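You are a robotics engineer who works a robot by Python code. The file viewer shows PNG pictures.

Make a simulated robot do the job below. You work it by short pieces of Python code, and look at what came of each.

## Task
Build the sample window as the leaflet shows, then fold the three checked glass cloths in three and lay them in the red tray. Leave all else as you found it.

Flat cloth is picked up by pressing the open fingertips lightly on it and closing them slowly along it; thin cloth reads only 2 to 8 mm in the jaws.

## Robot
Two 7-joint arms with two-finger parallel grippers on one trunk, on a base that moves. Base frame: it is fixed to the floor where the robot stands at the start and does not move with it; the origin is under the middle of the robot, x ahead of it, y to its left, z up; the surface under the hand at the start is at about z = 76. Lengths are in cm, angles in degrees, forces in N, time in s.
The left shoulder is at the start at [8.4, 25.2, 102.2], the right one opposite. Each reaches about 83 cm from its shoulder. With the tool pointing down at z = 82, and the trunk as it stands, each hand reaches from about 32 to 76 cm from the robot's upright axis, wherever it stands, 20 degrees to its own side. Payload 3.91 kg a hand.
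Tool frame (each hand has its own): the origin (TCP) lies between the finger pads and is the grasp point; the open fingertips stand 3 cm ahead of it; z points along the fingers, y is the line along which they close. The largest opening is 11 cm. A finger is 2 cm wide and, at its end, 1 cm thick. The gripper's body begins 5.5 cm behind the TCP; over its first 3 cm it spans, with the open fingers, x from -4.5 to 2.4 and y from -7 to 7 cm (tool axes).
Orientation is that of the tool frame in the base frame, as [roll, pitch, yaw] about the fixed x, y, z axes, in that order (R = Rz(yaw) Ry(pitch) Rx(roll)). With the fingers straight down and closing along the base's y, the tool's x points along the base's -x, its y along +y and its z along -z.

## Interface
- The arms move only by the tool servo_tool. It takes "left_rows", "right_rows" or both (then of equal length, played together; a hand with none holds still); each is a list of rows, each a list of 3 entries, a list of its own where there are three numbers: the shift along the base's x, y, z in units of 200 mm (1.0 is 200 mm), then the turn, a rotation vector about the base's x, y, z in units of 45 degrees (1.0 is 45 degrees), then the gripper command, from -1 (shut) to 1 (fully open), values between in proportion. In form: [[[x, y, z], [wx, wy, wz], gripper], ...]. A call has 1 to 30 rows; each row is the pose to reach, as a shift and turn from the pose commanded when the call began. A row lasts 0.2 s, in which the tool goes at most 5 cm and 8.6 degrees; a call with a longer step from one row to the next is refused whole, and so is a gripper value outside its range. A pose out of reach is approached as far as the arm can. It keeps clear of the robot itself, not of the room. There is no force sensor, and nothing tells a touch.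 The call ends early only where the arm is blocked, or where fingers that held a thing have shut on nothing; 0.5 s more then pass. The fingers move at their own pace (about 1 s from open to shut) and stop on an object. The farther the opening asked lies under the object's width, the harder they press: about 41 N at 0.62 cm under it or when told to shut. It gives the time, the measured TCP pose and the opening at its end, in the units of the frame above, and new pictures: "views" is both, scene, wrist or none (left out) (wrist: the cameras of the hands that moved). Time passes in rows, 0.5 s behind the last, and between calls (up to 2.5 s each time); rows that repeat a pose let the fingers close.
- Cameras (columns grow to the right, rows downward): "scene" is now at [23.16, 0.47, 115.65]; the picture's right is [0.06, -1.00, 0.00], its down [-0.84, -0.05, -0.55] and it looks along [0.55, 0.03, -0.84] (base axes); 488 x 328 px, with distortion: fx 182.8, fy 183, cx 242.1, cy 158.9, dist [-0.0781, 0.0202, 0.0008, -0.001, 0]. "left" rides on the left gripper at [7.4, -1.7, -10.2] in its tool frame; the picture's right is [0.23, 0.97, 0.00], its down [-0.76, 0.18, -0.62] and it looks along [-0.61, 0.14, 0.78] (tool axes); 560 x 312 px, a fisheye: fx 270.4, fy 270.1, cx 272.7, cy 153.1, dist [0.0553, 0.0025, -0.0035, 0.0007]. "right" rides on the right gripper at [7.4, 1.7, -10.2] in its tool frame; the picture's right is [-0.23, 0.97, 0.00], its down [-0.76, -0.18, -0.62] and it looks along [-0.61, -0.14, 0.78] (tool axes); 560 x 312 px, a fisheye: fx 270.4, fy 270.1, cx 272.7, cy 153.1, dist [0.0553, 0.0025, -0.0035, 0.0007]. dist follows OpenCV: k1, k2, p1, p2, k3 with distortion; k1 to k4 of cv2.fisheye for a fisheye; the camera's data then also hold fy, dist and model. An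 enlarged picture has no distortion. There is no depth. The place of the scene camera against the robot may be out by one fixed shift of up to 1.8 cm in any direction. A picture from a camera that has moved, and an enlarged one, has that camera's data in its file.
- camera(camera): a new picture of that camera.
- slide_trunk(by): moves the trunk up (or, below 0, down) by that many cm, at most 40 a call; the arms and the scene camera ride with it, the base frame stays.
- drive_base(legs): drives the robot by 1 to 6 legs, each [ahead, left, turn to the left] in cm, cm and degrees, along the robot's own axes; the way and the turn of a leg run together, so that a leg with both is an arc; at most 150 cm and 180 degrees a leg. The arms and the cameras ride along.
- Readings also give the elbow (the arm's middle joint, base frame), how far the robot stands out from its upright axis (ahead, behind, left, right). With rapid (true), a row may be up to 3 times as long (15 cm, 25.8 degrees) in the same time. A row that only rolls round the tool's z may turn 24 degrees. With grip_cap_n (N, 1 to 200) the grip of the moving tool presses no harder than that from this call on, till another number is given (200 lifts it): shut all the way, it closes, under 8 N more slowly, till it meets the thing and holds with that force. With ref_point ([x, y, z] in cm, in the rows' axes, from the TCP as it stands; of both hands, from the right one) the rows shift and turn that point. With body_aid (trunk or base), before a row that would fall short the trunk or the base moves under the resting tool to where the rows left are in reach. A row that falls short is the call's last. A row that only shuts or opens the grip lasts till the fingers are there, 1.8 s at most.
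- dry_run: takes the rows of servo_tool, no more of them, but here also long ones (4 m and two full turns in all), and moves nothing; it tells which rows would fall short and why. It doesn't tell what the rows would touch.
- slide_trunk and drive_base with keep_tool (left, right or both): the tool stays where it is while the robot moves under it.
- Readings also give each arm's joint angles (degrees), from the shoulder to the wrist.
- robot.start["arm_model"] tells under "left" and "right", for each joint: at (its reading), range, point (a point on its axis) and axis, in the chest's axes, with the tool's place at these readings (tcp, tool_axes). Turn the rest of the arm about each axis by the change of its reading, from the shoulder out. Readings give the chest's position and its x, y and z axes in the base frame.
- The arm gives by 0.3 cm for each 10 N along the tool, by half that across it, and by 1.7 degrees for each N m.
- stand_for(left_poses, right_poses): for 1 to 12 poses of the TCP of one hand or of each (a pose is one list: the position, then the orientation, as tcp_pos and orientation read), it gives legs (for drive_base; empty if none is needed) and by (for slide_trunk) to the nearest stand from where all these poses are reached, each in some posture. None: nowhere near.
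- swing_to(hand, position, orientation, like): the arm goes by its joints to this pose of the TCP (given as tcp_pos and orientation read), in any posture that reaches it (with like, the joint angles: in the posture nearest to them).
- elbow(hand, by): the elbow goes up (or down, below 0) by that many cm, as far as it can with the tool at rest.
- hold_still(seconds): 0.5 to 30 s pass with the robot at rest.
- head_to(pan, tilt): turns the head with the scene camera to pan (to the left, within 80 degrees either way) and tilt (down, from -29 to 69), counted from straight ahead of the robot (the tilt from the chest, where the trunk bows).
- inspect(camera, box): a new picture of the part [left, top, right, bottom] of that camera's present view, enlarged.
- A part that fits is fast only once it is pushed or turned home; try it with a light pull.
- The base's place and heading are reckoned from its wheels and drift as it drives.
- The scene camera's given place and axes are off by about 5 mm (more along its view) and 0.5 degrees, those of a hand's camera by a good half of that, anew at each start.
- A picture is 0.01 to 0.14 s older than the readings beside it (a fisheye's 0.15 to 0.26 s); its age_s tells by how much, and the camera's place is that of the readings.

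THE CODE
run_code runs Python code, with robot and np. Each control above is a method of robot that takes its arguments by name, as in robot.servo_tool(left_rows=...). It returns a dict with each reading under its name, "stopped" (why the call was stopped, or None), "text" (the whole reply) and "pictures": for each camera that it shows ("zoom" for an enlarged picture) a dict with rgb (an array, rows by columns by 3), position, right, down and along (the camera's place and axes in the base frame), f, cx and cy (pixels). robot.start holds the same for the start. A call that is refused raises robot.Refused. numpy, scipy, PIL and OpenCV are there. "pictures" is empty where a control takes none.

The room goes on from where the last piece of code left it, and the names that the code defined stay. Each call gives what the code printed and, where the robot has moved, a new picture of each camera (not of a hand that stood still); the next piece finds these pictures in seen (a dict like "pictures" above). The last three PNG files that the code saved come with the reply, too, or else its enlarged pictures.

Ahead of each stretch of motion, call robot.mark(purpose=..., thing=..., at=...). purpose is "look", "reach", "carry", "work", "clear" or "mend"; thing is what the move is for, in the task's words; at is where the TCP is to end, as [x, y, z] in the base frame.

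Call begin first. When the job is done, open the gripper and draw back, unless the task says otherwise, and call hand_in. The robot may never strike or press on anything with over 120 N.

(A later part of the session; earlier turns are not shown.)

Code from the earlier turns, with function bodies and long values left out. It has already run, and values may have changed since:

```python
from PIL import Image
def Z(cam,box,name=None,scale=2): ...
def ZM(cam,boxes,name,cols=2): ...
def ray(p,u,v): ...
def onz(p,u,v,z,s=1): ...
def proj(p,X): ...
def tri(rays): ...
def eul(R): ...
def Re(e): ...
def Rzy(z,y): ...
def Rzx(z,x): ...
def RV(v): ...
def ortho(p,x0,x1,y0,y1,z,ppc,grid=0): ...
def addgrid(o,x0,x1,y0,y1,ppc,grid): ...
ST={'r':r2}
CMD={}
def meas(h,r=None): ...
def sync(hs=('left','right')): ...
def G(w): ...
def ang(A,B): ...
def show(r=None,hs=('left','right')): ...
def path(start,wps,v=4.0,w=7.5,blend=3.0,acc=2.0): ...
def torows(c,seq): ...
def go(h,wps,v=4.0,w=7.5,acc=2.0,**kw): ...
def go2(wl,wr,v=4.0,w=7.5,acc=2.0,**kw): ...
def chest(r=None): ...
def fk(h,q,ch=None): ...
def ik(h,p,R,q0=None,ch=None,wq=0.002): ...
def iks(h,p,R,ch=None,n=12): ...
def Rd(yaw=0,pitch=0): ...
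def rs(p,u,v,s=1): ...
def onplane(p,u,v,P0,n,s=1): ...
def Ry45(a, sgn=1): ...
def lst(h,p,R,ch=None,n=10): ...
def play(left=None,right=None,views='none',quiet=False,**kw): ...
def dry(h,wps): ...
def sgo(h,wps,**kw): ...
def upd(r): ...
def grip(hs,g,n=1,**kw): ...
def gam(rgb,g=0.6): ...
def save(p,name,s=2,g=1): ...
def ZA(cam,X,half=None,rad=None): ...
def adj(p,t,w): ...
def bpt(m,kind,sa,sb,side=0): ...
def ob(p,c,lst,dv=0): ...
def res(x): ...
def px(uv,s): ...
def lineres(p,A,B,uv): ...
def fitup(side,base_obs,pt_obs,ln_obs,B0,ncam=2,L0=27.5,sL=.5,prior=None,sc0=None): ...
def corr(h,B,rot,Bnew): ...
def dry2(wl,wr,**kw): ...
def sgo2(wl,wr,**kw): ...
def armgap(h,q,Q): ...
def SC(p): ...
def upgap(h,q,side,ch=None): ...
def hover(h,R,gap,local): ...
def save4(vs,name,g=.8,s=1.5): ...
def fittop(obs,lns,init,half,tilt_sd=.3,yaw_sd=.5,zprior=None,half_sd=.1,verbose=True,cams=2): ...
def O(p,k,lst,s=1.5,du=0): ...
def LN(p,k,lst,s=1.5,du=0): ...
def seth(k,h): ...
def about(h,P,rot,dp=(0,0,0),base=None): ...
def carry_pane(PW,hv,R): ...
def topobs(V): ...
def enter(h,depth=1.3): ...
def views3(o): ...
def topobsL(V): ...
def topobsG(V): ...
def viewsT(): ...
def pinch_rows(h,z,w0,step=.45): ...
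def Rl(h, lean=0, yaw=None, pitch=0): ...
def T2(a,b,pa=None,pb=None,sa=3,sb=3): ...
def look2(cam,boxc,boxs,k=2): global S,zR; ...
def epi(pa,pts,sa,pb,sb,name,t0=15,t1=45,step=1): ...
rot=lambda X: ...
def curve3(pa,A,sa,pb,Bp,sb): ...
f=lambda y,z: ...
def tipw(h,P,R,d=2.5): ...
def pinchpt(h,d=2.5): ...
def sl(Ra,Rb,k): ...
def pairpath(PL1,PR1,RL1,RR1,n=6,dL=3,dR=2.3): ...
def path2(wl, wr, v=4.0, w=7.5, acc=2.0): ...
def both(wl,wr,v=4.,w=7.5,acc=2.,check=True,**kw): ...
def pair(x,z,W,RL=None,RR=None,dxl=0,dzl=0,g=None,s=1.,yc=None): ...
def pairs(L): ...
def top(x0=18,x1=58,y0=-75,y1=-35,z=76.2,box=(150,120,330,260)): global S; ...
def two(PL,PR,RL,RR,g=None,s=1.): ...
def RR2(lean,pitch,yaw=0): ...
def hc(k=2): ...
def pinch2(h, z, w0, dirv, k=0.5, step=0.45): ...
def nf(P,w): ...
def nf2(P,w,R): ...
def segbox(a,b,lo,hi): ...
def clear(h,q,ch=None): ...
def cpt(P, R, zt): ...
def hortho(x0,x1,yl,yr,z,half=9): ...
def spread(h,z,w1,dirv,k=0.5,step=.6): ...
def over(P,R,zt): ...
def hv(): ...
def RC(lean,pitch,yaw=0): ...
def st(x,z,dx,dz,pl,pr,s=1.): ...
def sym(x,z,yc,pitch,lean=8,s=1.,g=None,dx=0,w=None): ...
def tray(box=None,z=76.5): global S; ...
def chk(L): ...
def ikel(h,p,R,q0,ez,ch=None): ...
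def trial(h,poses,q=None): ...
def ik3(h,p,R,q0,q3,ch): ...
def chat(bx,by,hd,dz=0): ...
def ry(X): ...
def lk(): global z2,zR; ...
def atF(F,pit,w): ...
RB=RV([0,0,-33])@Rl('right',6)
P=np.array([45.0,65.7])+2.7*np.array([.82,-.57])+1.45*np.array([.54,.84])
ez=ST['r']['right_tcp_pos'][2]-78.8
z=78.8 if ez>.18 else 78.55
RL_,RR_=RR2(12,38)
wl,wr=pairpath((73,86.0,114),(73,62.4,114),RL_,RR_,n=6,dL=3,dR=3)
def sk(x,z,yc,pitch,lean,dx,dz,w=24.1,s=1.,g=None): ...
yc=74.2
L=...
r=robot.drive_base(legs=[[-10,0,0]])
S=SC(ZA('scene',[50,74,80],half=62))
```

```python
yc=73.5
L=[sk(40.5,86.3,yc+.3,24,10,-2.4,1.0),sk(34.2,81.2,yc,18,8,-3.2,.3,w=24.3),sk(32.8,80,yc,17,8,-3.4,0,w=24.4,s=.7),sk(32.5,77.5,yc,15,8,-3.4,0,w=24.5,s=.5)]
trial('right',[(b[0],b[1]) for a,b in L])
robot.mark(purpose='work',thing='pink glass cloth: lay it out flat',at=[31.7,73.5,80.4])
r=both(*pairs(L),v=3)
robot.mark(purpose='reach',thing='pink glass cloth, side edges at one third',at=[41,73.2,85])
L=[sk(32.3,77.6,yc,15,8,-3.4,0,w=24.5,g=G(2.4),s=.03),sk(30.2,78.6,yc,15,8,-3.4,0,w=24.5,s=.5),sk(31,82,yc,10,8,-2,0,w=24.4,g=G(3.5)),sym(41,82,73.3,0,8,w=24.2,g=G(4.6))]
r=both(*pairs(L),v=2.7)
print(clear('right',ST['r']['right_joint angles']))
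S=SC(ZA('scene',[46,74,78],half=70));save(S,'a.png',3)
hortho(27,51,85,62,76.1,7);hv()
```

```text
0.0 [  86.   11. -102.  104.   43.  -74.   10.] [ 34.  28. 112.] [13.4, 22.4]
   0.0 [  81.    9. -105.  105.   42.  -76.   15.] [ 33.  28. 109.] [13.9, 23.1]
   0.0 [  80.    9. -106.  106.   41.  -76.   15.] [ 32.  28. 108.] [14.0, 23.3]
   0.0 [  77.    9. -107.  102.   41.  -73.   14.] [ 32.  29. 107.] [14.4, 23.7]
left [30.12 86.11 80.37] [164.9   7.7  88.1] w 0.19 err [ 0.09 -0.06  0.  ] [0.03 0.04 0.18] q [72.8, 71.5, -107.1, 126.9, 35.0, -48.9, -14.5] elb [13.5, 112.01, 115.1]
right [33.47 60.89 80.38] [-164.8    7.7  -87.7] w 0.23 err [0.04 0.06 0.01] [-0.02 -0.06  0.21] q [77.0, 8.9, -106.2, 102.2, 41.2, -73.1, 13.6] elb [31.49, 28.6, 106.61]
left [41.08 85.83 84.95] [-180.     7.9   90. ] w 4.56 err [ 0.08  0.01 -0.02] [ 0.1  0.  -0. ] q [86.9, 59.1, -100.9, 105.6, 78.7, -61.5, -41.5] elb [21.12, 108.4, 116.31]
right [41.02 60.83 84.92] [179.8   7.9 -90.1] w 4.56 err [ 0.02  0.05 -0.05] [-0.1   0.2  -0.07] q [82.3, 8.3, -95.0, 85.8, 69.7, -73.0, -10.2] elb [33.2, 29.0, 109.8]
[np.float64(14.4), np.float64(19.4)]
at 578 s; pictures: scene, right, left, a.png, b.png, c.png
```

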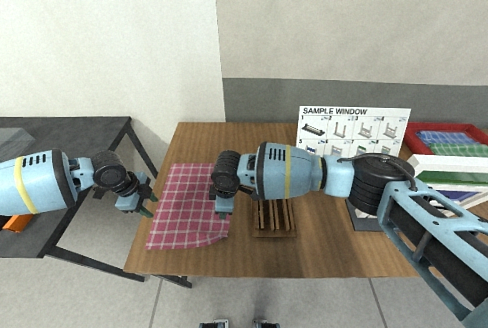

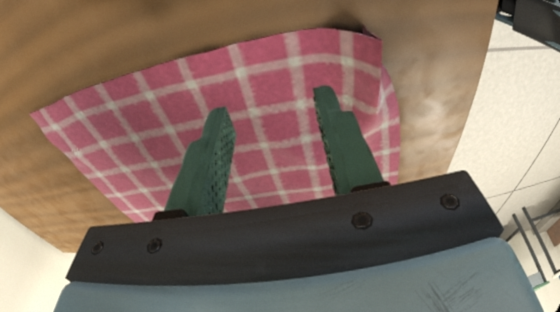

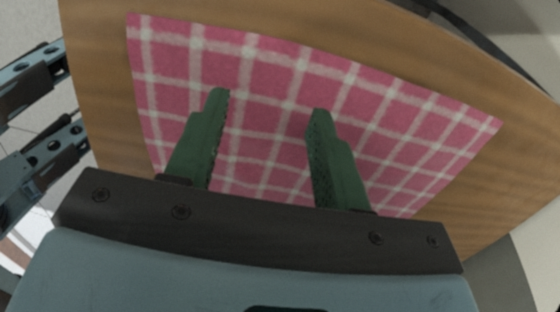

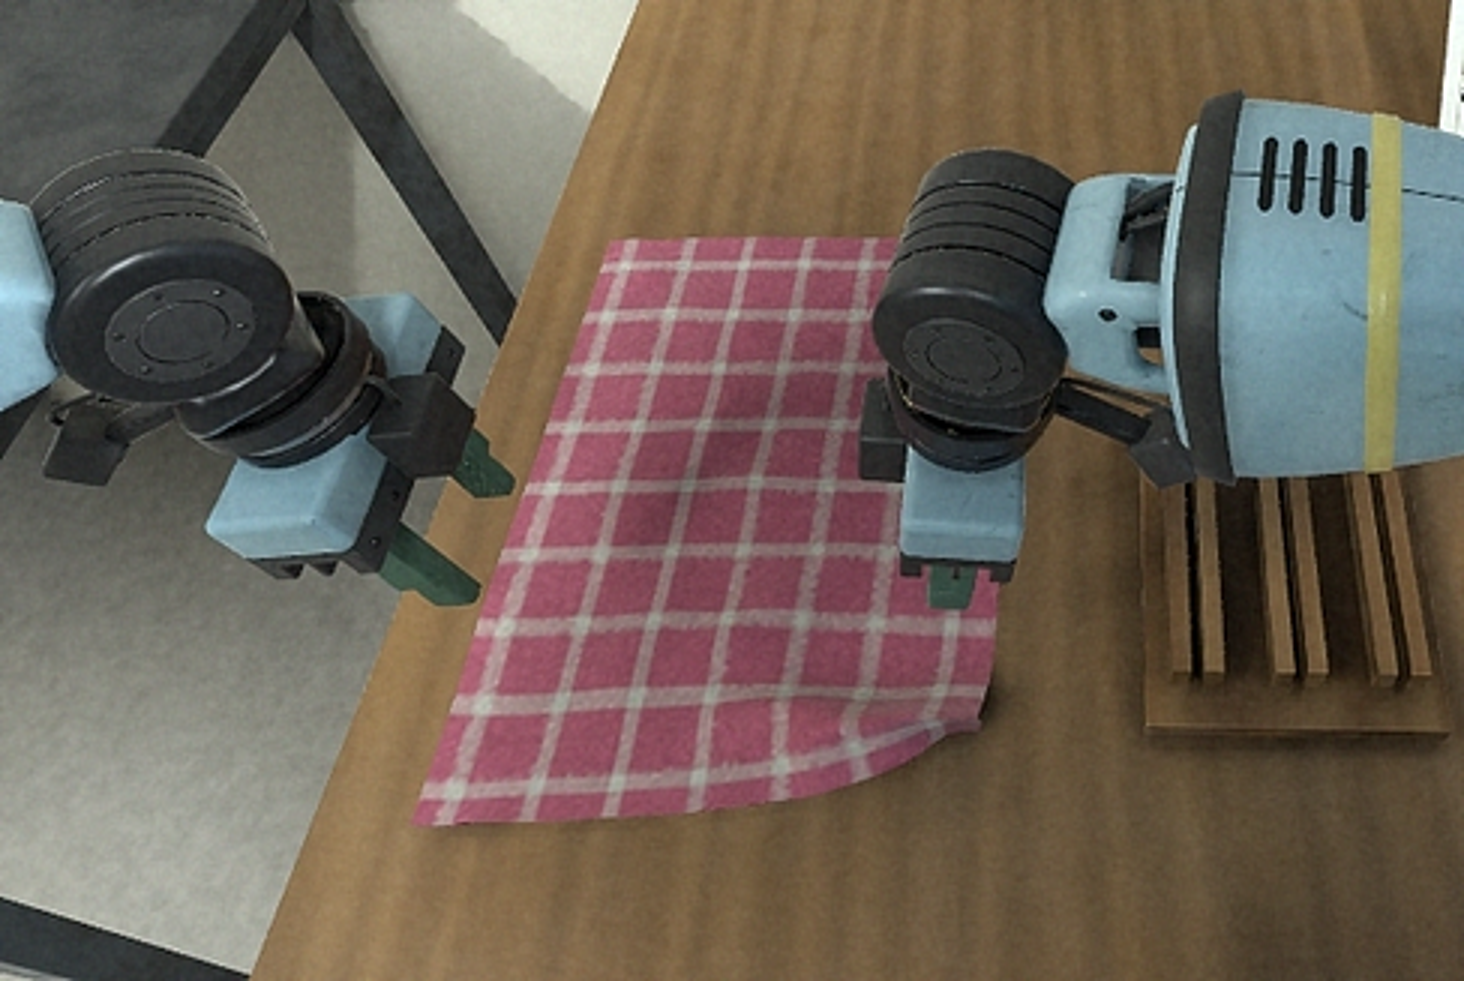

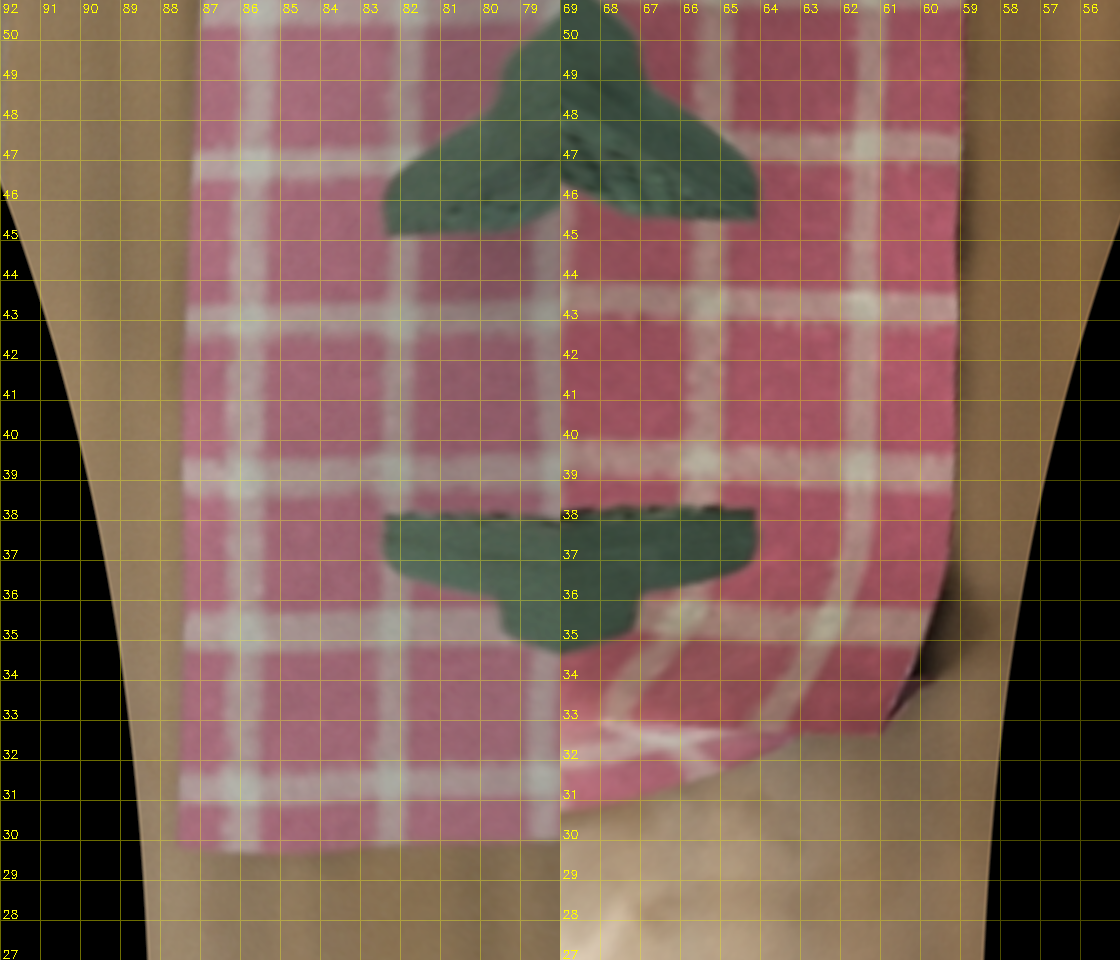

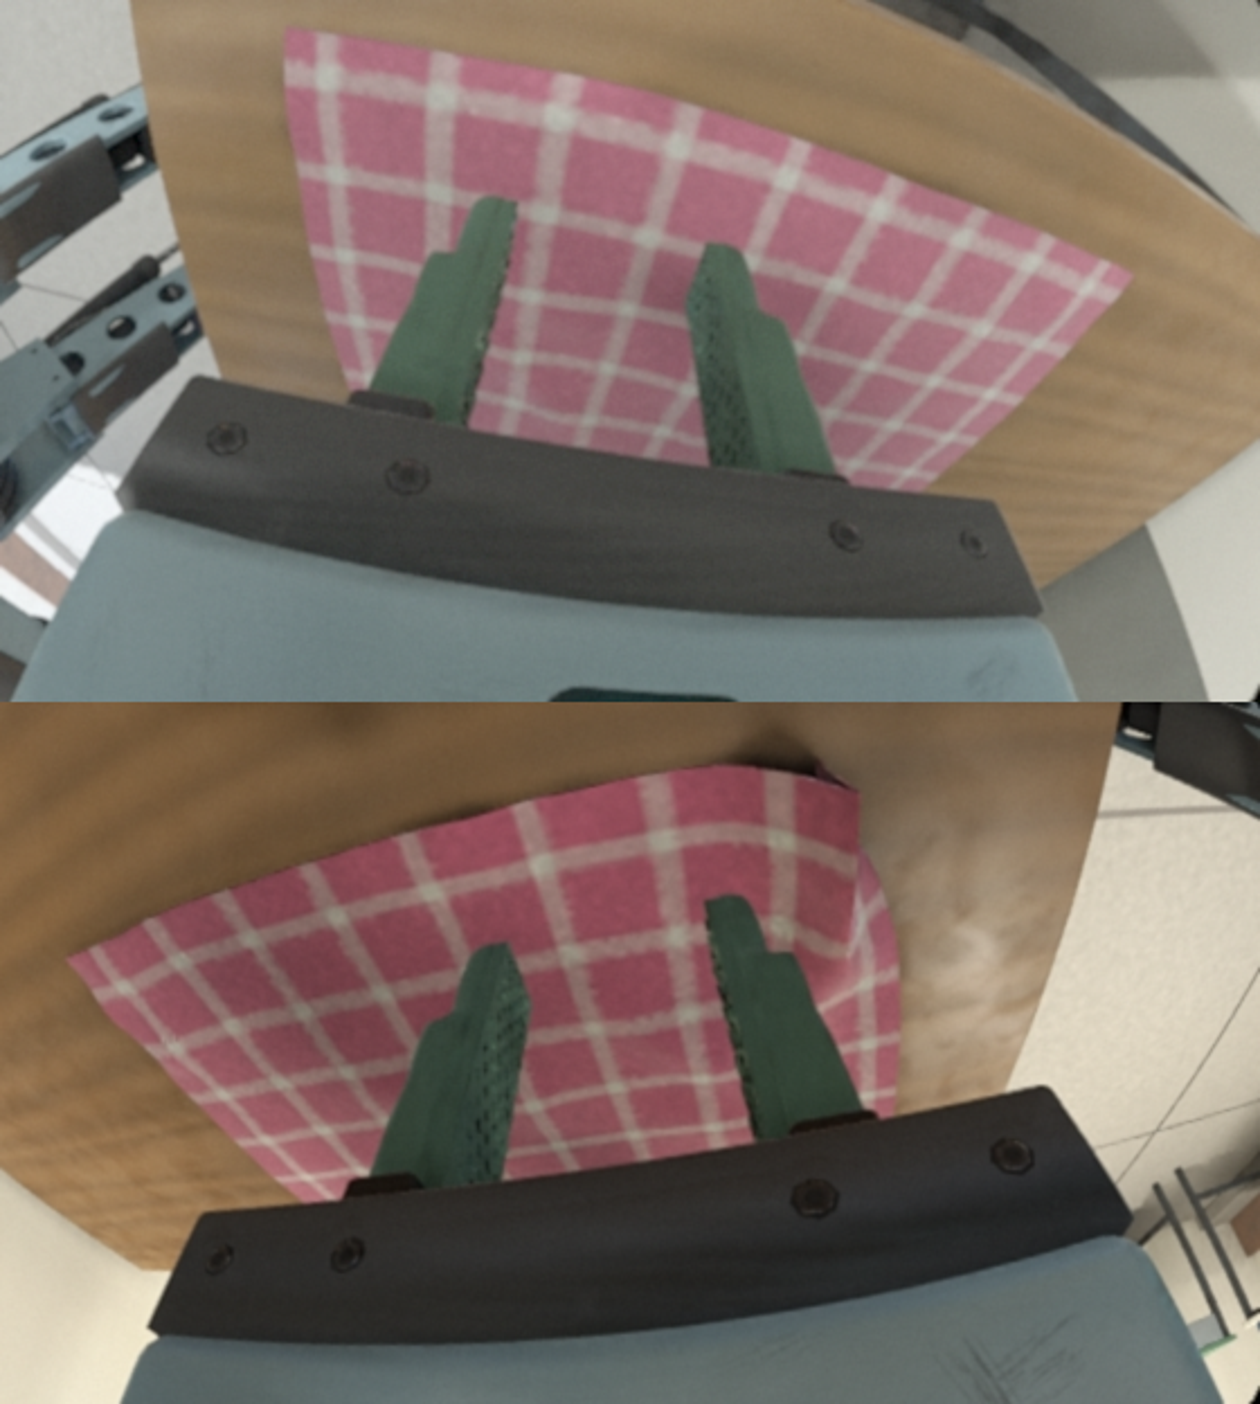

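```python
robot.mark(purpose='reach',thing='pink glass cloth, side edges at one third',at=[41.1,73.3,78.7])
RL_,RR_=RR2(8,0,0)
PL=[41.0,85.65];PR=[41.3,60.95]
r=both([(over(PL,RL_,80.2),RL_,G(4.6)),(over(PL,RL_,78.68),RL_,None,.3)],[(over(PR,RR_,80.3),RR_,G(4.6)),(over(PR,RR_,78.84),RR_,None,.3)],v=3)
zl=78.68 if ST['r']['left_tcp_pos'][2]-78.68>.17 else 78.45
zr=78.84 if ST['r']['right_tcp_pos'][2]-78.84>.17 else 78.6
print(zl,zr)
r=play(left=pinch2('left',zl,4.6,[0,0,0],step=.42),right=pinch2('right',zr,4.6,[0,0,0],step=.42))
hc();Image.open('c.png').save('b.png')
if min(ST['r']['left_width'],ST['r']['right_width'])>.12:
    robot.mark(purpose='carry',thing='pink glass cloth',at=[43,73.3,92])
    W=24.6;yc=73.3
    r=both(*pairs([sym(41.4,79,yc,0,8,dx=-.3,s=.5),sym(43,88,yc,4,8)]),v=2.5)
    hc();S=SC(ZA('scene',[46,74,82],half=70));save(S,'a.png',3)
```

```text
left [41.06 86.07 78.9 ] [179.8   7.8  89.9] w 4.56 err [ 0.06 -0.03  0.22] [ 0.2  -0.2  -0.07] q [80.5, 55.2, -102.1, 98.0, 75.6, -55.2, -43.4] elb [21.9, 107.0, 113.51]
right [41.37 60.46 79.09] [179.9   7.8 -90.1] w 4.56 err [ 0.07 -0.04  0.25] [-0.2   0.1  -0.09] q [77.7, 6.5, -98.0, 77.8, 67.2, -67.0, -14.1] elb [32.01, 30.11, 107.3]
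78.68 78.84
left [41.16 86.03 78.92] [179.9   8.1  90.2] w 0.23 err [ 0.16 -0.07  0.24] [-0.1  -0.1   0.21] q [80.4, 55.2, -101.7, 97.9, 75.9, -55.2, -43.5] elb [21.9, 107.01, 113.37]
right [41.39 60.56 79.08] [-179.7    8.2  -89.9] w 0.23 err [0.09 0.06 0.24] [ 0.2  -0.3   0.06] q [77.7, 6.7, -97.9, 78.2, 66.7, -66.7, -14.0] elb [32.01, 30.0, 107.22]
left [42.85 86.03 90.99] [175.9   8.1  89.3] w 0.23 err [0.06 0.01 0.03] [-0.12 -0.06 -0.13] q [91.9, 62.1, -97.3, 109.8, 80.1, -65.8, -41.3] elb [20.29, 109.4, 118.51]
right [42.85 60.57 90.95] [-176.1    8.1  -89.5] w 0.23 err [ 0.06 -0.01 -0.01] [ 0.12  0.14 -0.04] q [88.4, 9.9, -92.8, 90.6, 71.1, -76.2, -8.1] elb [34.3, 28.11, 113.41]
at 587 s; pictures: scene, right, left, b.png, c.png, a.png
```

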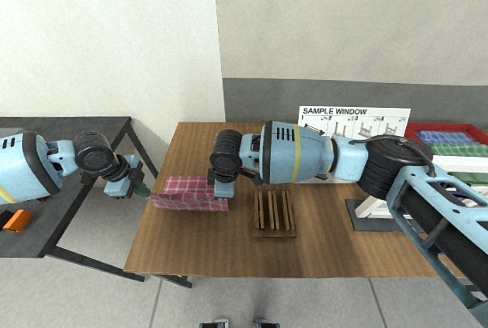

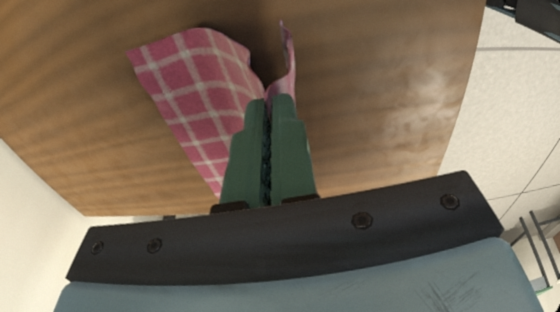

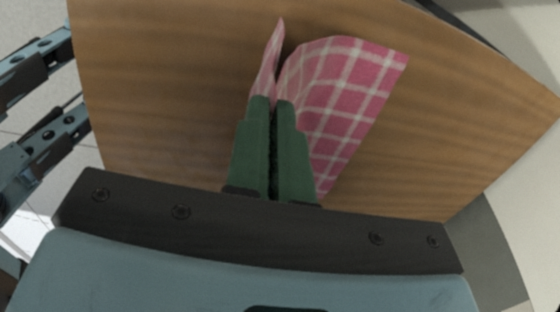

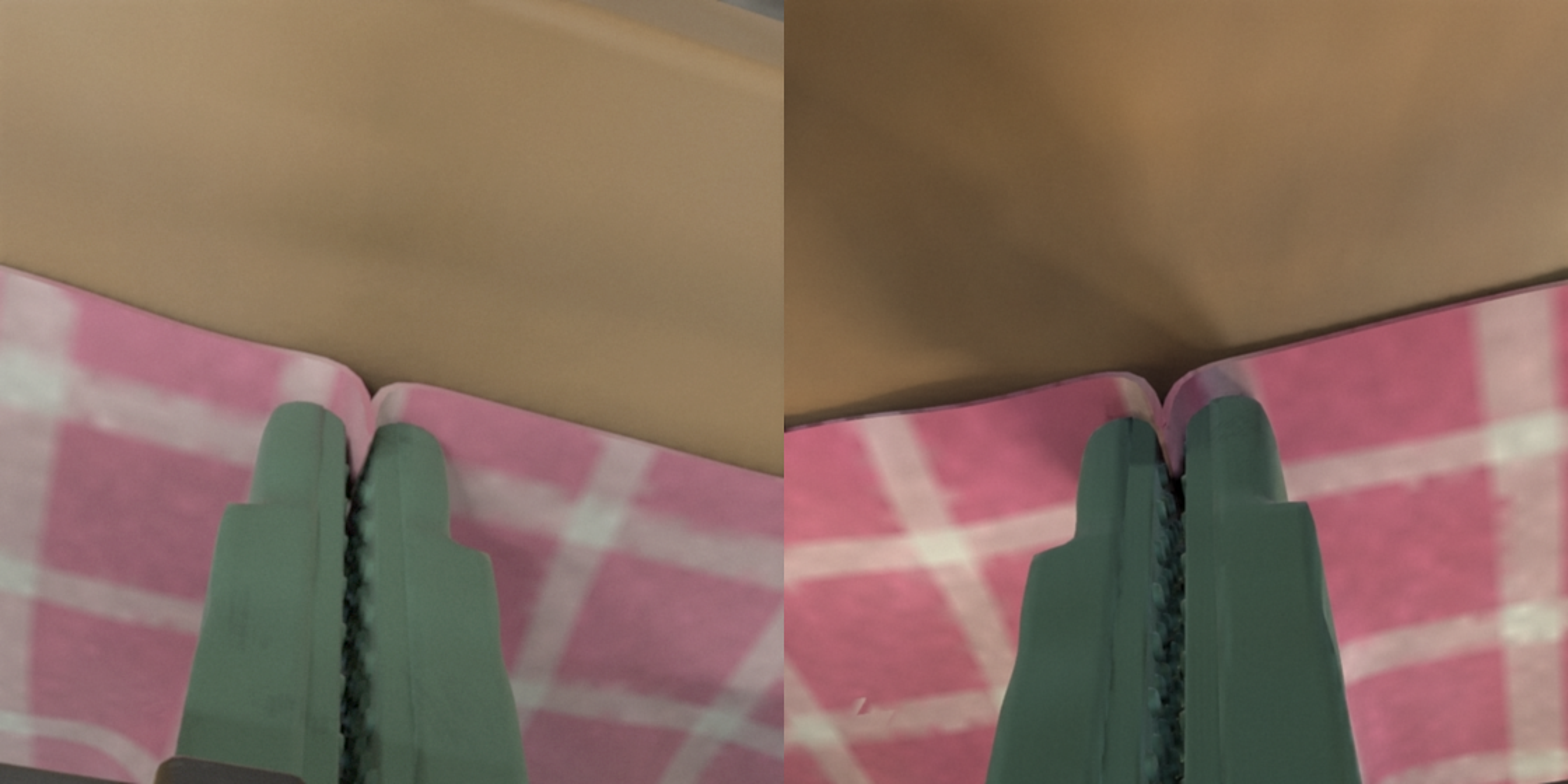

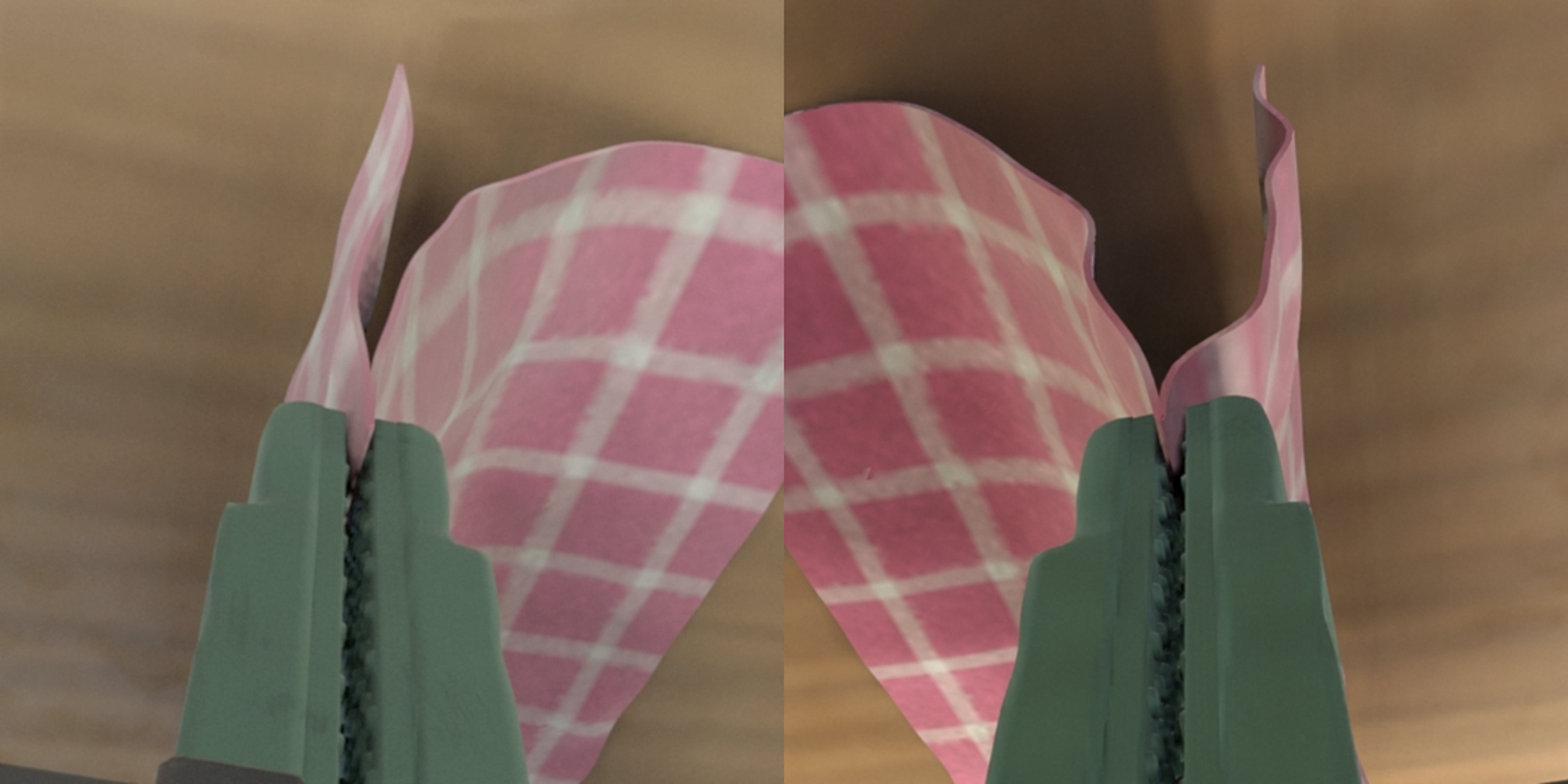

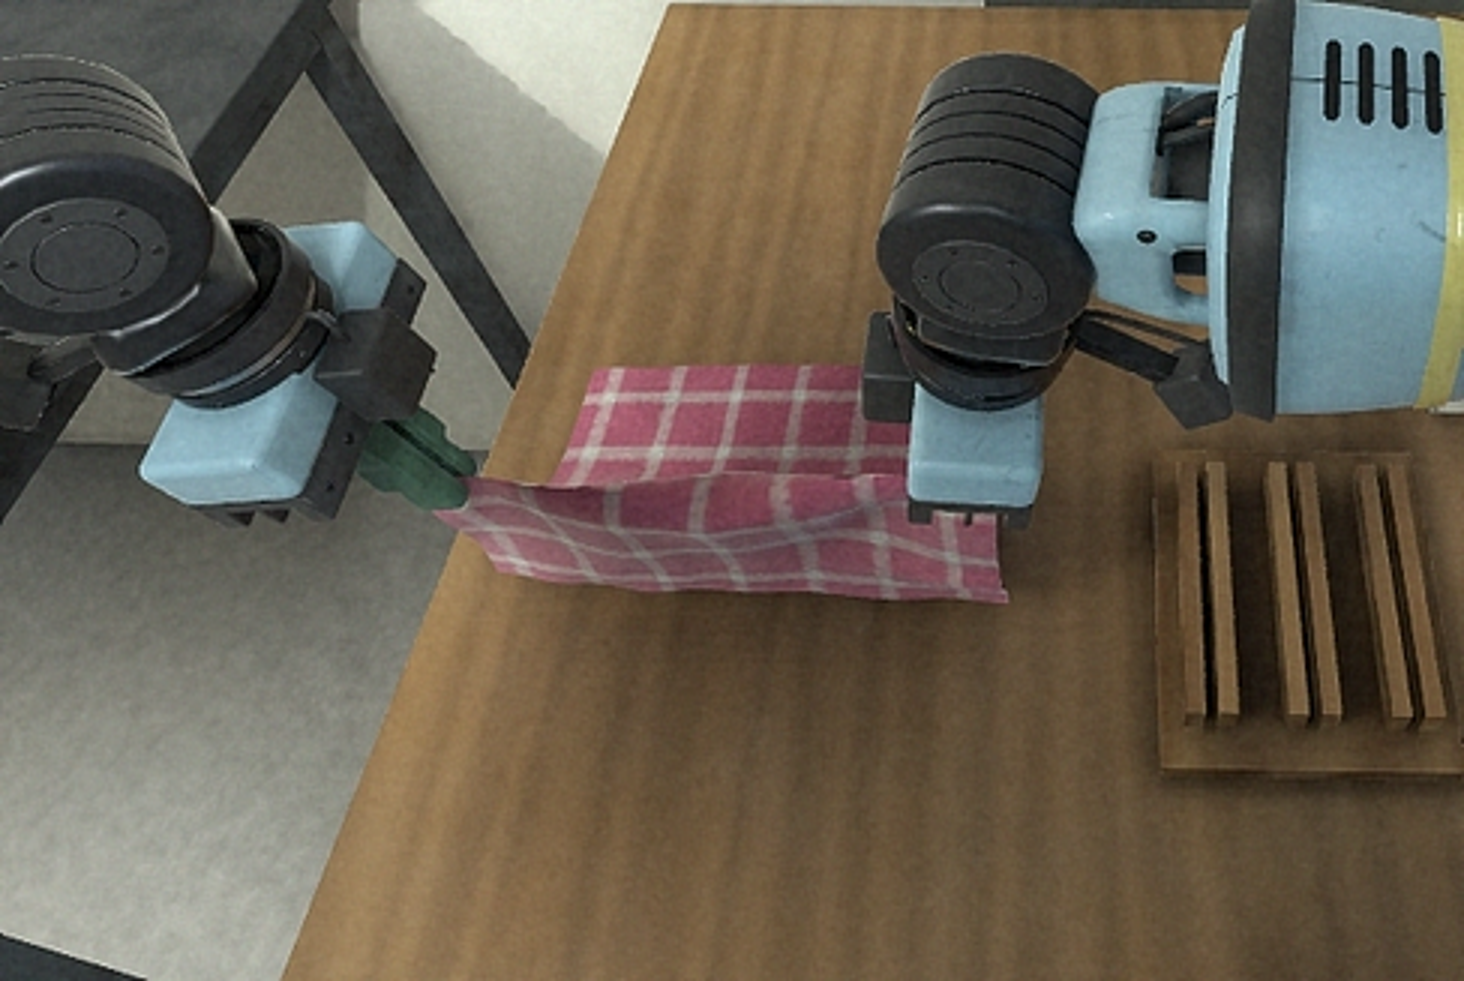

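```python
robot.mark(purpose='carry',thing='pink glass cloth',at=[40,66.8,113])
r=both(*pairs([sym(43,102,73,10,8),sym(40.3,110,66.8,16,8)]),v=3.5)
print(clear('right',ST['r']['right_joint angles']))
for bx,by,hd,dz,ln in ((0,-64,8,0,3),(-2,-64,8,0,3),(-4,-64,8,0,3),(-3,-67,10,0,3),(-4,-60,5,0,3),(-1,-67,12,0,3)):
    ch=chat(bx,by,hd,dz);o=[]
    for a,b in [sym(54,100.2,-52.2,20,6),sym(71.3,86.8,-52.2,46,ln),sym(66,81.6,-52.2,30,ln),sym(61,78.3,-52.2,12,ln)]:
        q2,e2=ik3('left',np.array(a[0]),a[1],[95,20,-120,70,70,-35,-28],-102,ch);qq,e=ik3('right',np.array(b[0]),b[1],[85,10,-88,60,52,-50,-35],-88,ch)
        o.append((round(float(e2),1),round(float(e),1),round(q2[3]),round(qq[3]),float(clear('left',q2,ch)[0])))
    print(bx,by,hd,dz,ln,o)
```

```text
left [ 39.52  79.57 112.77] [164.1   7.7  88. ] w 0.23 err [ 0.04  0.05 -0.09] [-0.    0.25  0.19] q [113.9, 62.1, -83.9, 129.5, 90.6, -84.8, -22.6] elb [20.58, 109.41, 126.01]
right [ 39.54  54.05 112.8 ] [-163.9    7.8  -87.9] w 0.23 err [ 0.06 -0.03 -0.06] [ 0.11  0.05 -0.11] q [108.0, 22.2, -78.5, 116.8, 81.8, -93.0, 2.6] elb [34.3, 21.08, 125.11]
[np.float64(18.7), np.float64(24.8)]
0 -64 8 0 3 [(0.0, 0.0, 96, 100, 17.5), (0.0, 0.0, 54, 61, 11.8), (0.0, 0.0, 53, 60, 11.6), (0.0, 0.0, 44, 53, 13.1)]
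-2 -64 8 0 3 [(0.0, 0.0, 91, 95, 17.9), (0.0, 0.0, 43, 53, 13.9), (0.0, 0.0, 43, 52, 13.9), (0.0, 0.0, 30, 44, 16.2)]
-4 -64 8 0 3 [(0.0, 0.0, 85, 90, 18.3), (0.0, 0.0, 27, 43, 17.0), (0.0, 0.0, 27, 43, 17.1), (0.7, 0.0, 11, 31, 20.1)]
-3 -67 10 0 3 [(0.0, 0.0, 85, 91, 18.8), (0.0, 0.0, 28, 46, 18.0), (0.0, 0.0, 28, 46, 18.0), (0.7, 0.0, 11, 35, 20.7)]
-4 -60 5 0 3 [(0.0, 0.0, 89, 91, 17.4), (0.0, 0.0, 38, 44, 13.5), (0.0, 0.0, 38, 44, 13.5), (0.0, 0.0, 18, 32, 17.2)]
-1 -67 12 0 3 [(0.0, 0.0, 88, 98, 18.6), (0.0, 0.0, 38, 59, 16.1), (0.0, 0.0, 37, 58, 16.1), (0.0, 0.0, 18, 51, 19.8)]
at 590 s; pictures: scene, right, left
```

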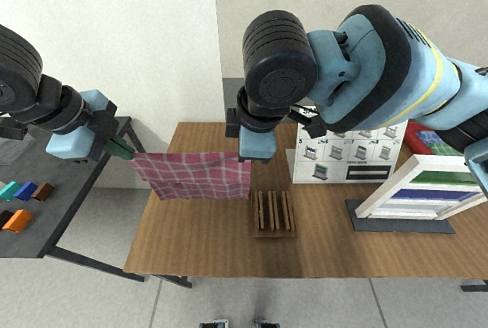

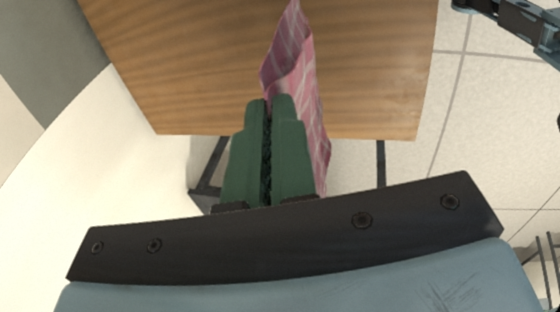

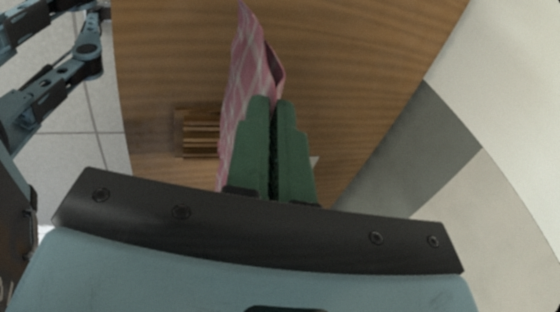

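```python
robot.mark(purpose='carry',thing='pink glass cloth to the red tray',at=[37.5,-48,113])
r=robot.drive_base(legs=[[-11.7,-20,-0.1],[0,-88,0],[10.1,-12.9,8]]);upd(r);print(r['stopped'],r['robot x, y, heading']);sync();CMD['left'][2]=CMD['right'][2]=-1;show()
print(clear('left',ST['r']['left_joint angles']));tray()
```

```text
None [-0.75, -62.69, 7.9]
left [ 35.56 -33.88 112.77] [164.1   7.6  96. ] w 0.23 err [0. 0. 0.] [0. 0. 0.] q [113.8, 62.1, -83.9, 129.5, 90.6, -84.8, -22.6] elb [12.71, -6.99, 126.0]
right [ 39.13 -59.09 112.77] [-163.9    7.9  -79.9] w 0.23 err [0. 0. 0.] [0. 0. 0.] q [108.0, 22.1, -78.5, 116.8, 81.8, -93.0, 2.7] elb [38.5, -92.5, 125.09]
[np.float64(16.2), np.float64(34.5)]
at 603 s; pictures: scene, right, left, a.png, b.png
```

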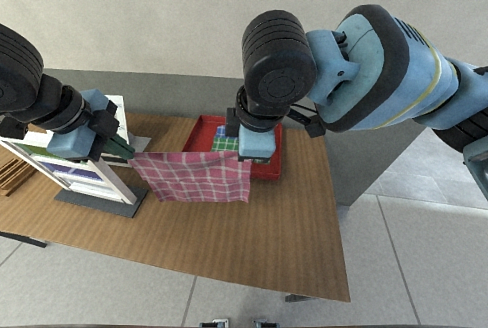

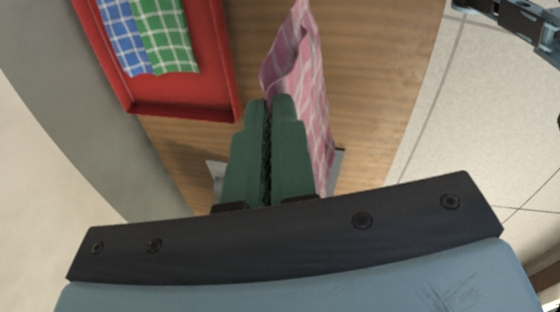

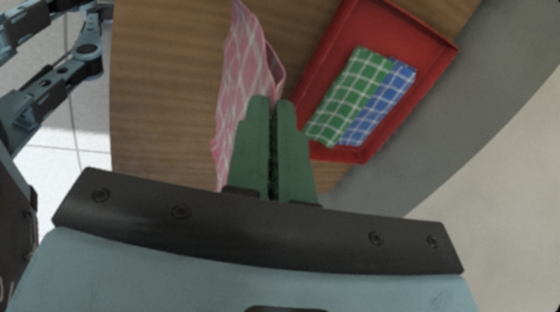

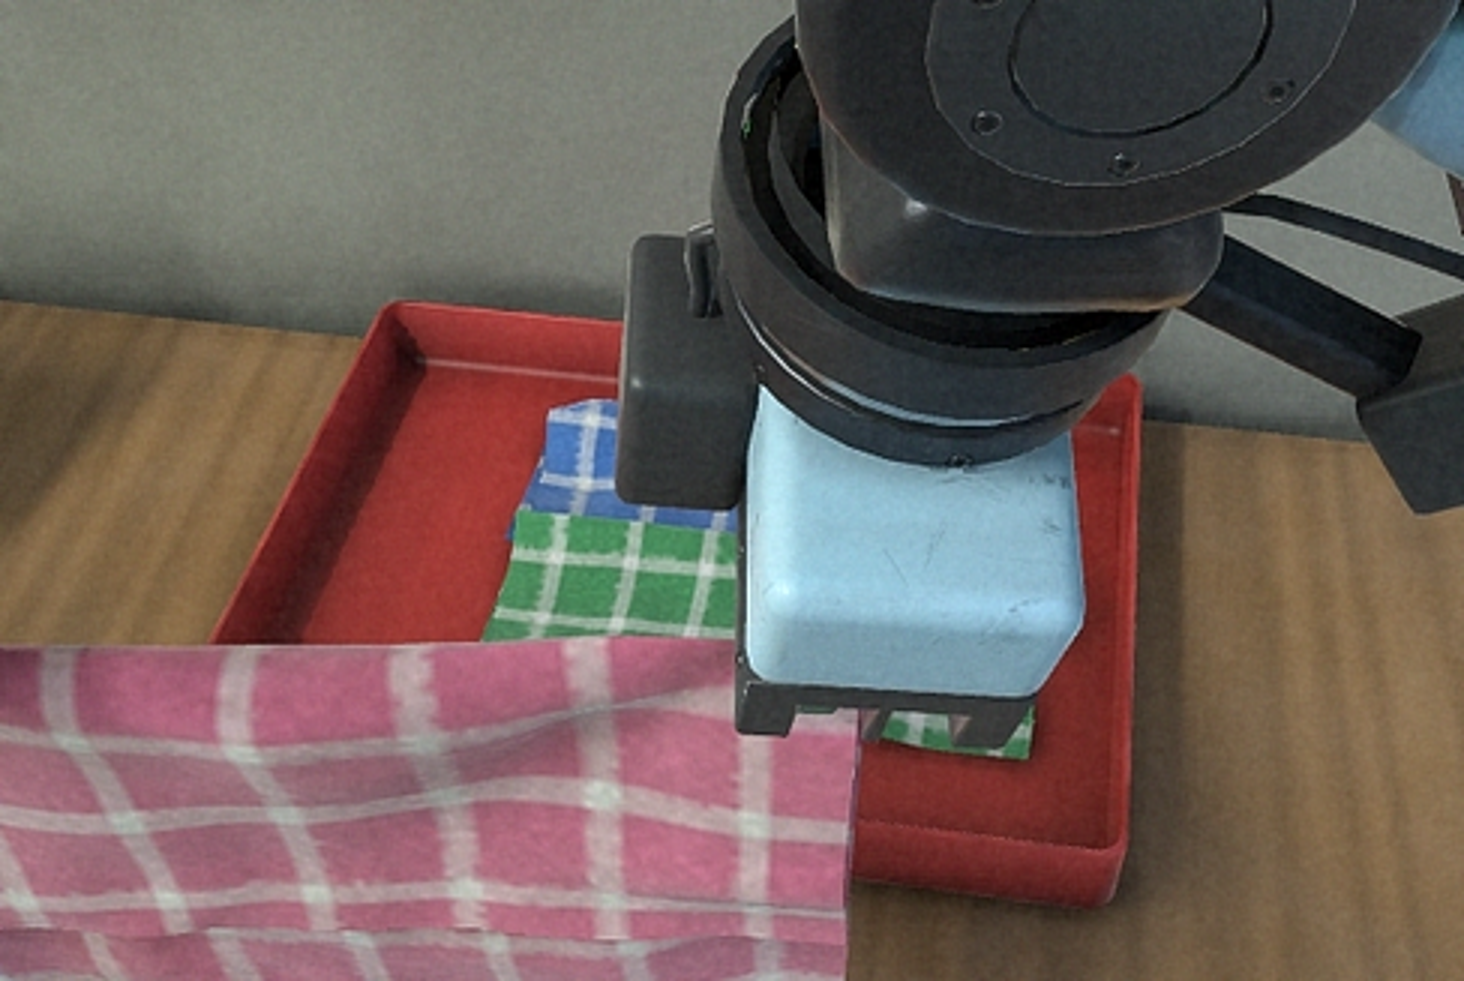

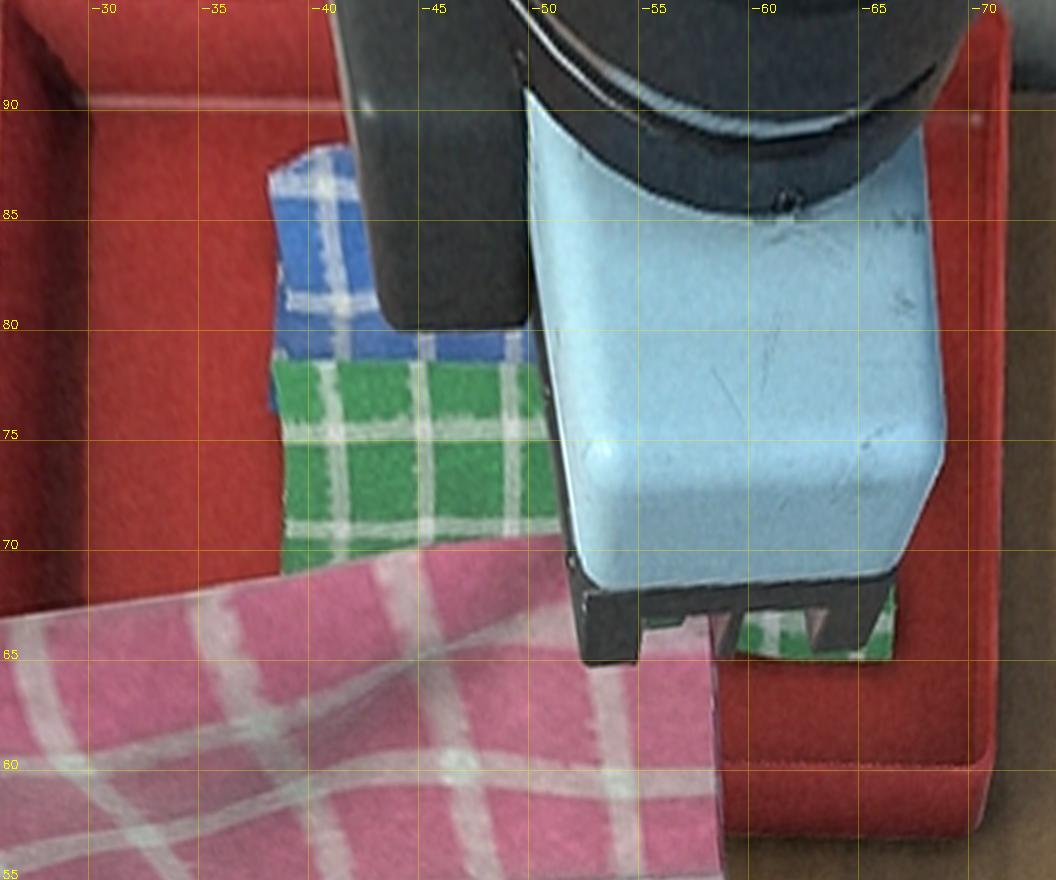

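```python
yc=-52.5;W=24.6
LA=[sym(51,104,yc,20,6),sym(53.6,100.3,yc,20,6,s=.6),sym(60.5,98.8,yc,25,5,s=.7),sym(65.5,95.2,yc,32,4,s=.7),sym(69,92.3,yc,38,4,s=.6)]
LB=[sym(71.3,88.8,yc,44,3),sym(71.8,87,yc,46,3,s=.8),sym(69.4,84.5,yc,40,3),sym(66.4,81.8,yc,30,3),sym(61.3,78.4,yc,13,3)]
chk(LA+LB);ok=dry2(*path2(*pairs(LA+LB),3,7.5));print(ok)
if ok:
    robot.mark(purpose='carry',thing='pink glass cloth into the red tray',at=[67.2,-52.5,94.7])
    r=both(*pairs(LA),v=3.2)
    print(clear('left',ST['r']['left_joint angles']));tray();hv()
```

```text
[(0.0, [np.float64(18.3), np.float64(33.4)]), (0.0, [np.float64(15.8), np.float64(32.8)]), (0.0, [np.float64(14.5), np.float64(31.5)]), (0.0, [np.float64(12.7), np.float64(30.0)]), (0.0, [np.float64(11.8), np.float64(29.2)]), (0.0, [np.float64(11.8), np.float64(29.2)]), (0.0, [np.float64(12.1), np.float64(29.4)]), (0.0, [np.float64(11.7), np.float64(29.3)]), (0.0, [np.float64(11.9), np.float64(29.4)]), (0.0, [np.float64(13.3), np.float64(29.9)])]
True
left [ 67.1  -39.98  94.6 ] [141.9   3.   87.5] w 0.23 err [-0.06  0.01 -0.06] [ 0.15 -0.04 -0.03] q [93.0, 19.9, -92.8, 60.8, 60.0, -46.1, -46.1] elb [28.79, -24.38, 115.92]
right [ 67.12 -65.03  94.69] [-142.     3.3  -87.4] w 0.23 err [-0.04 -0.02  0.03] [0.15 0.07 0.14] q [92.4, 19.7, -92.7, 71.1, 45.9, -59.9, -18.4] elb [38.0, -91.1, 115.61]
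[np.float64(11.6), np.float64(29.2)]
at 609 s; pictures: scene, right, left, a.png, b.png, c.png
```

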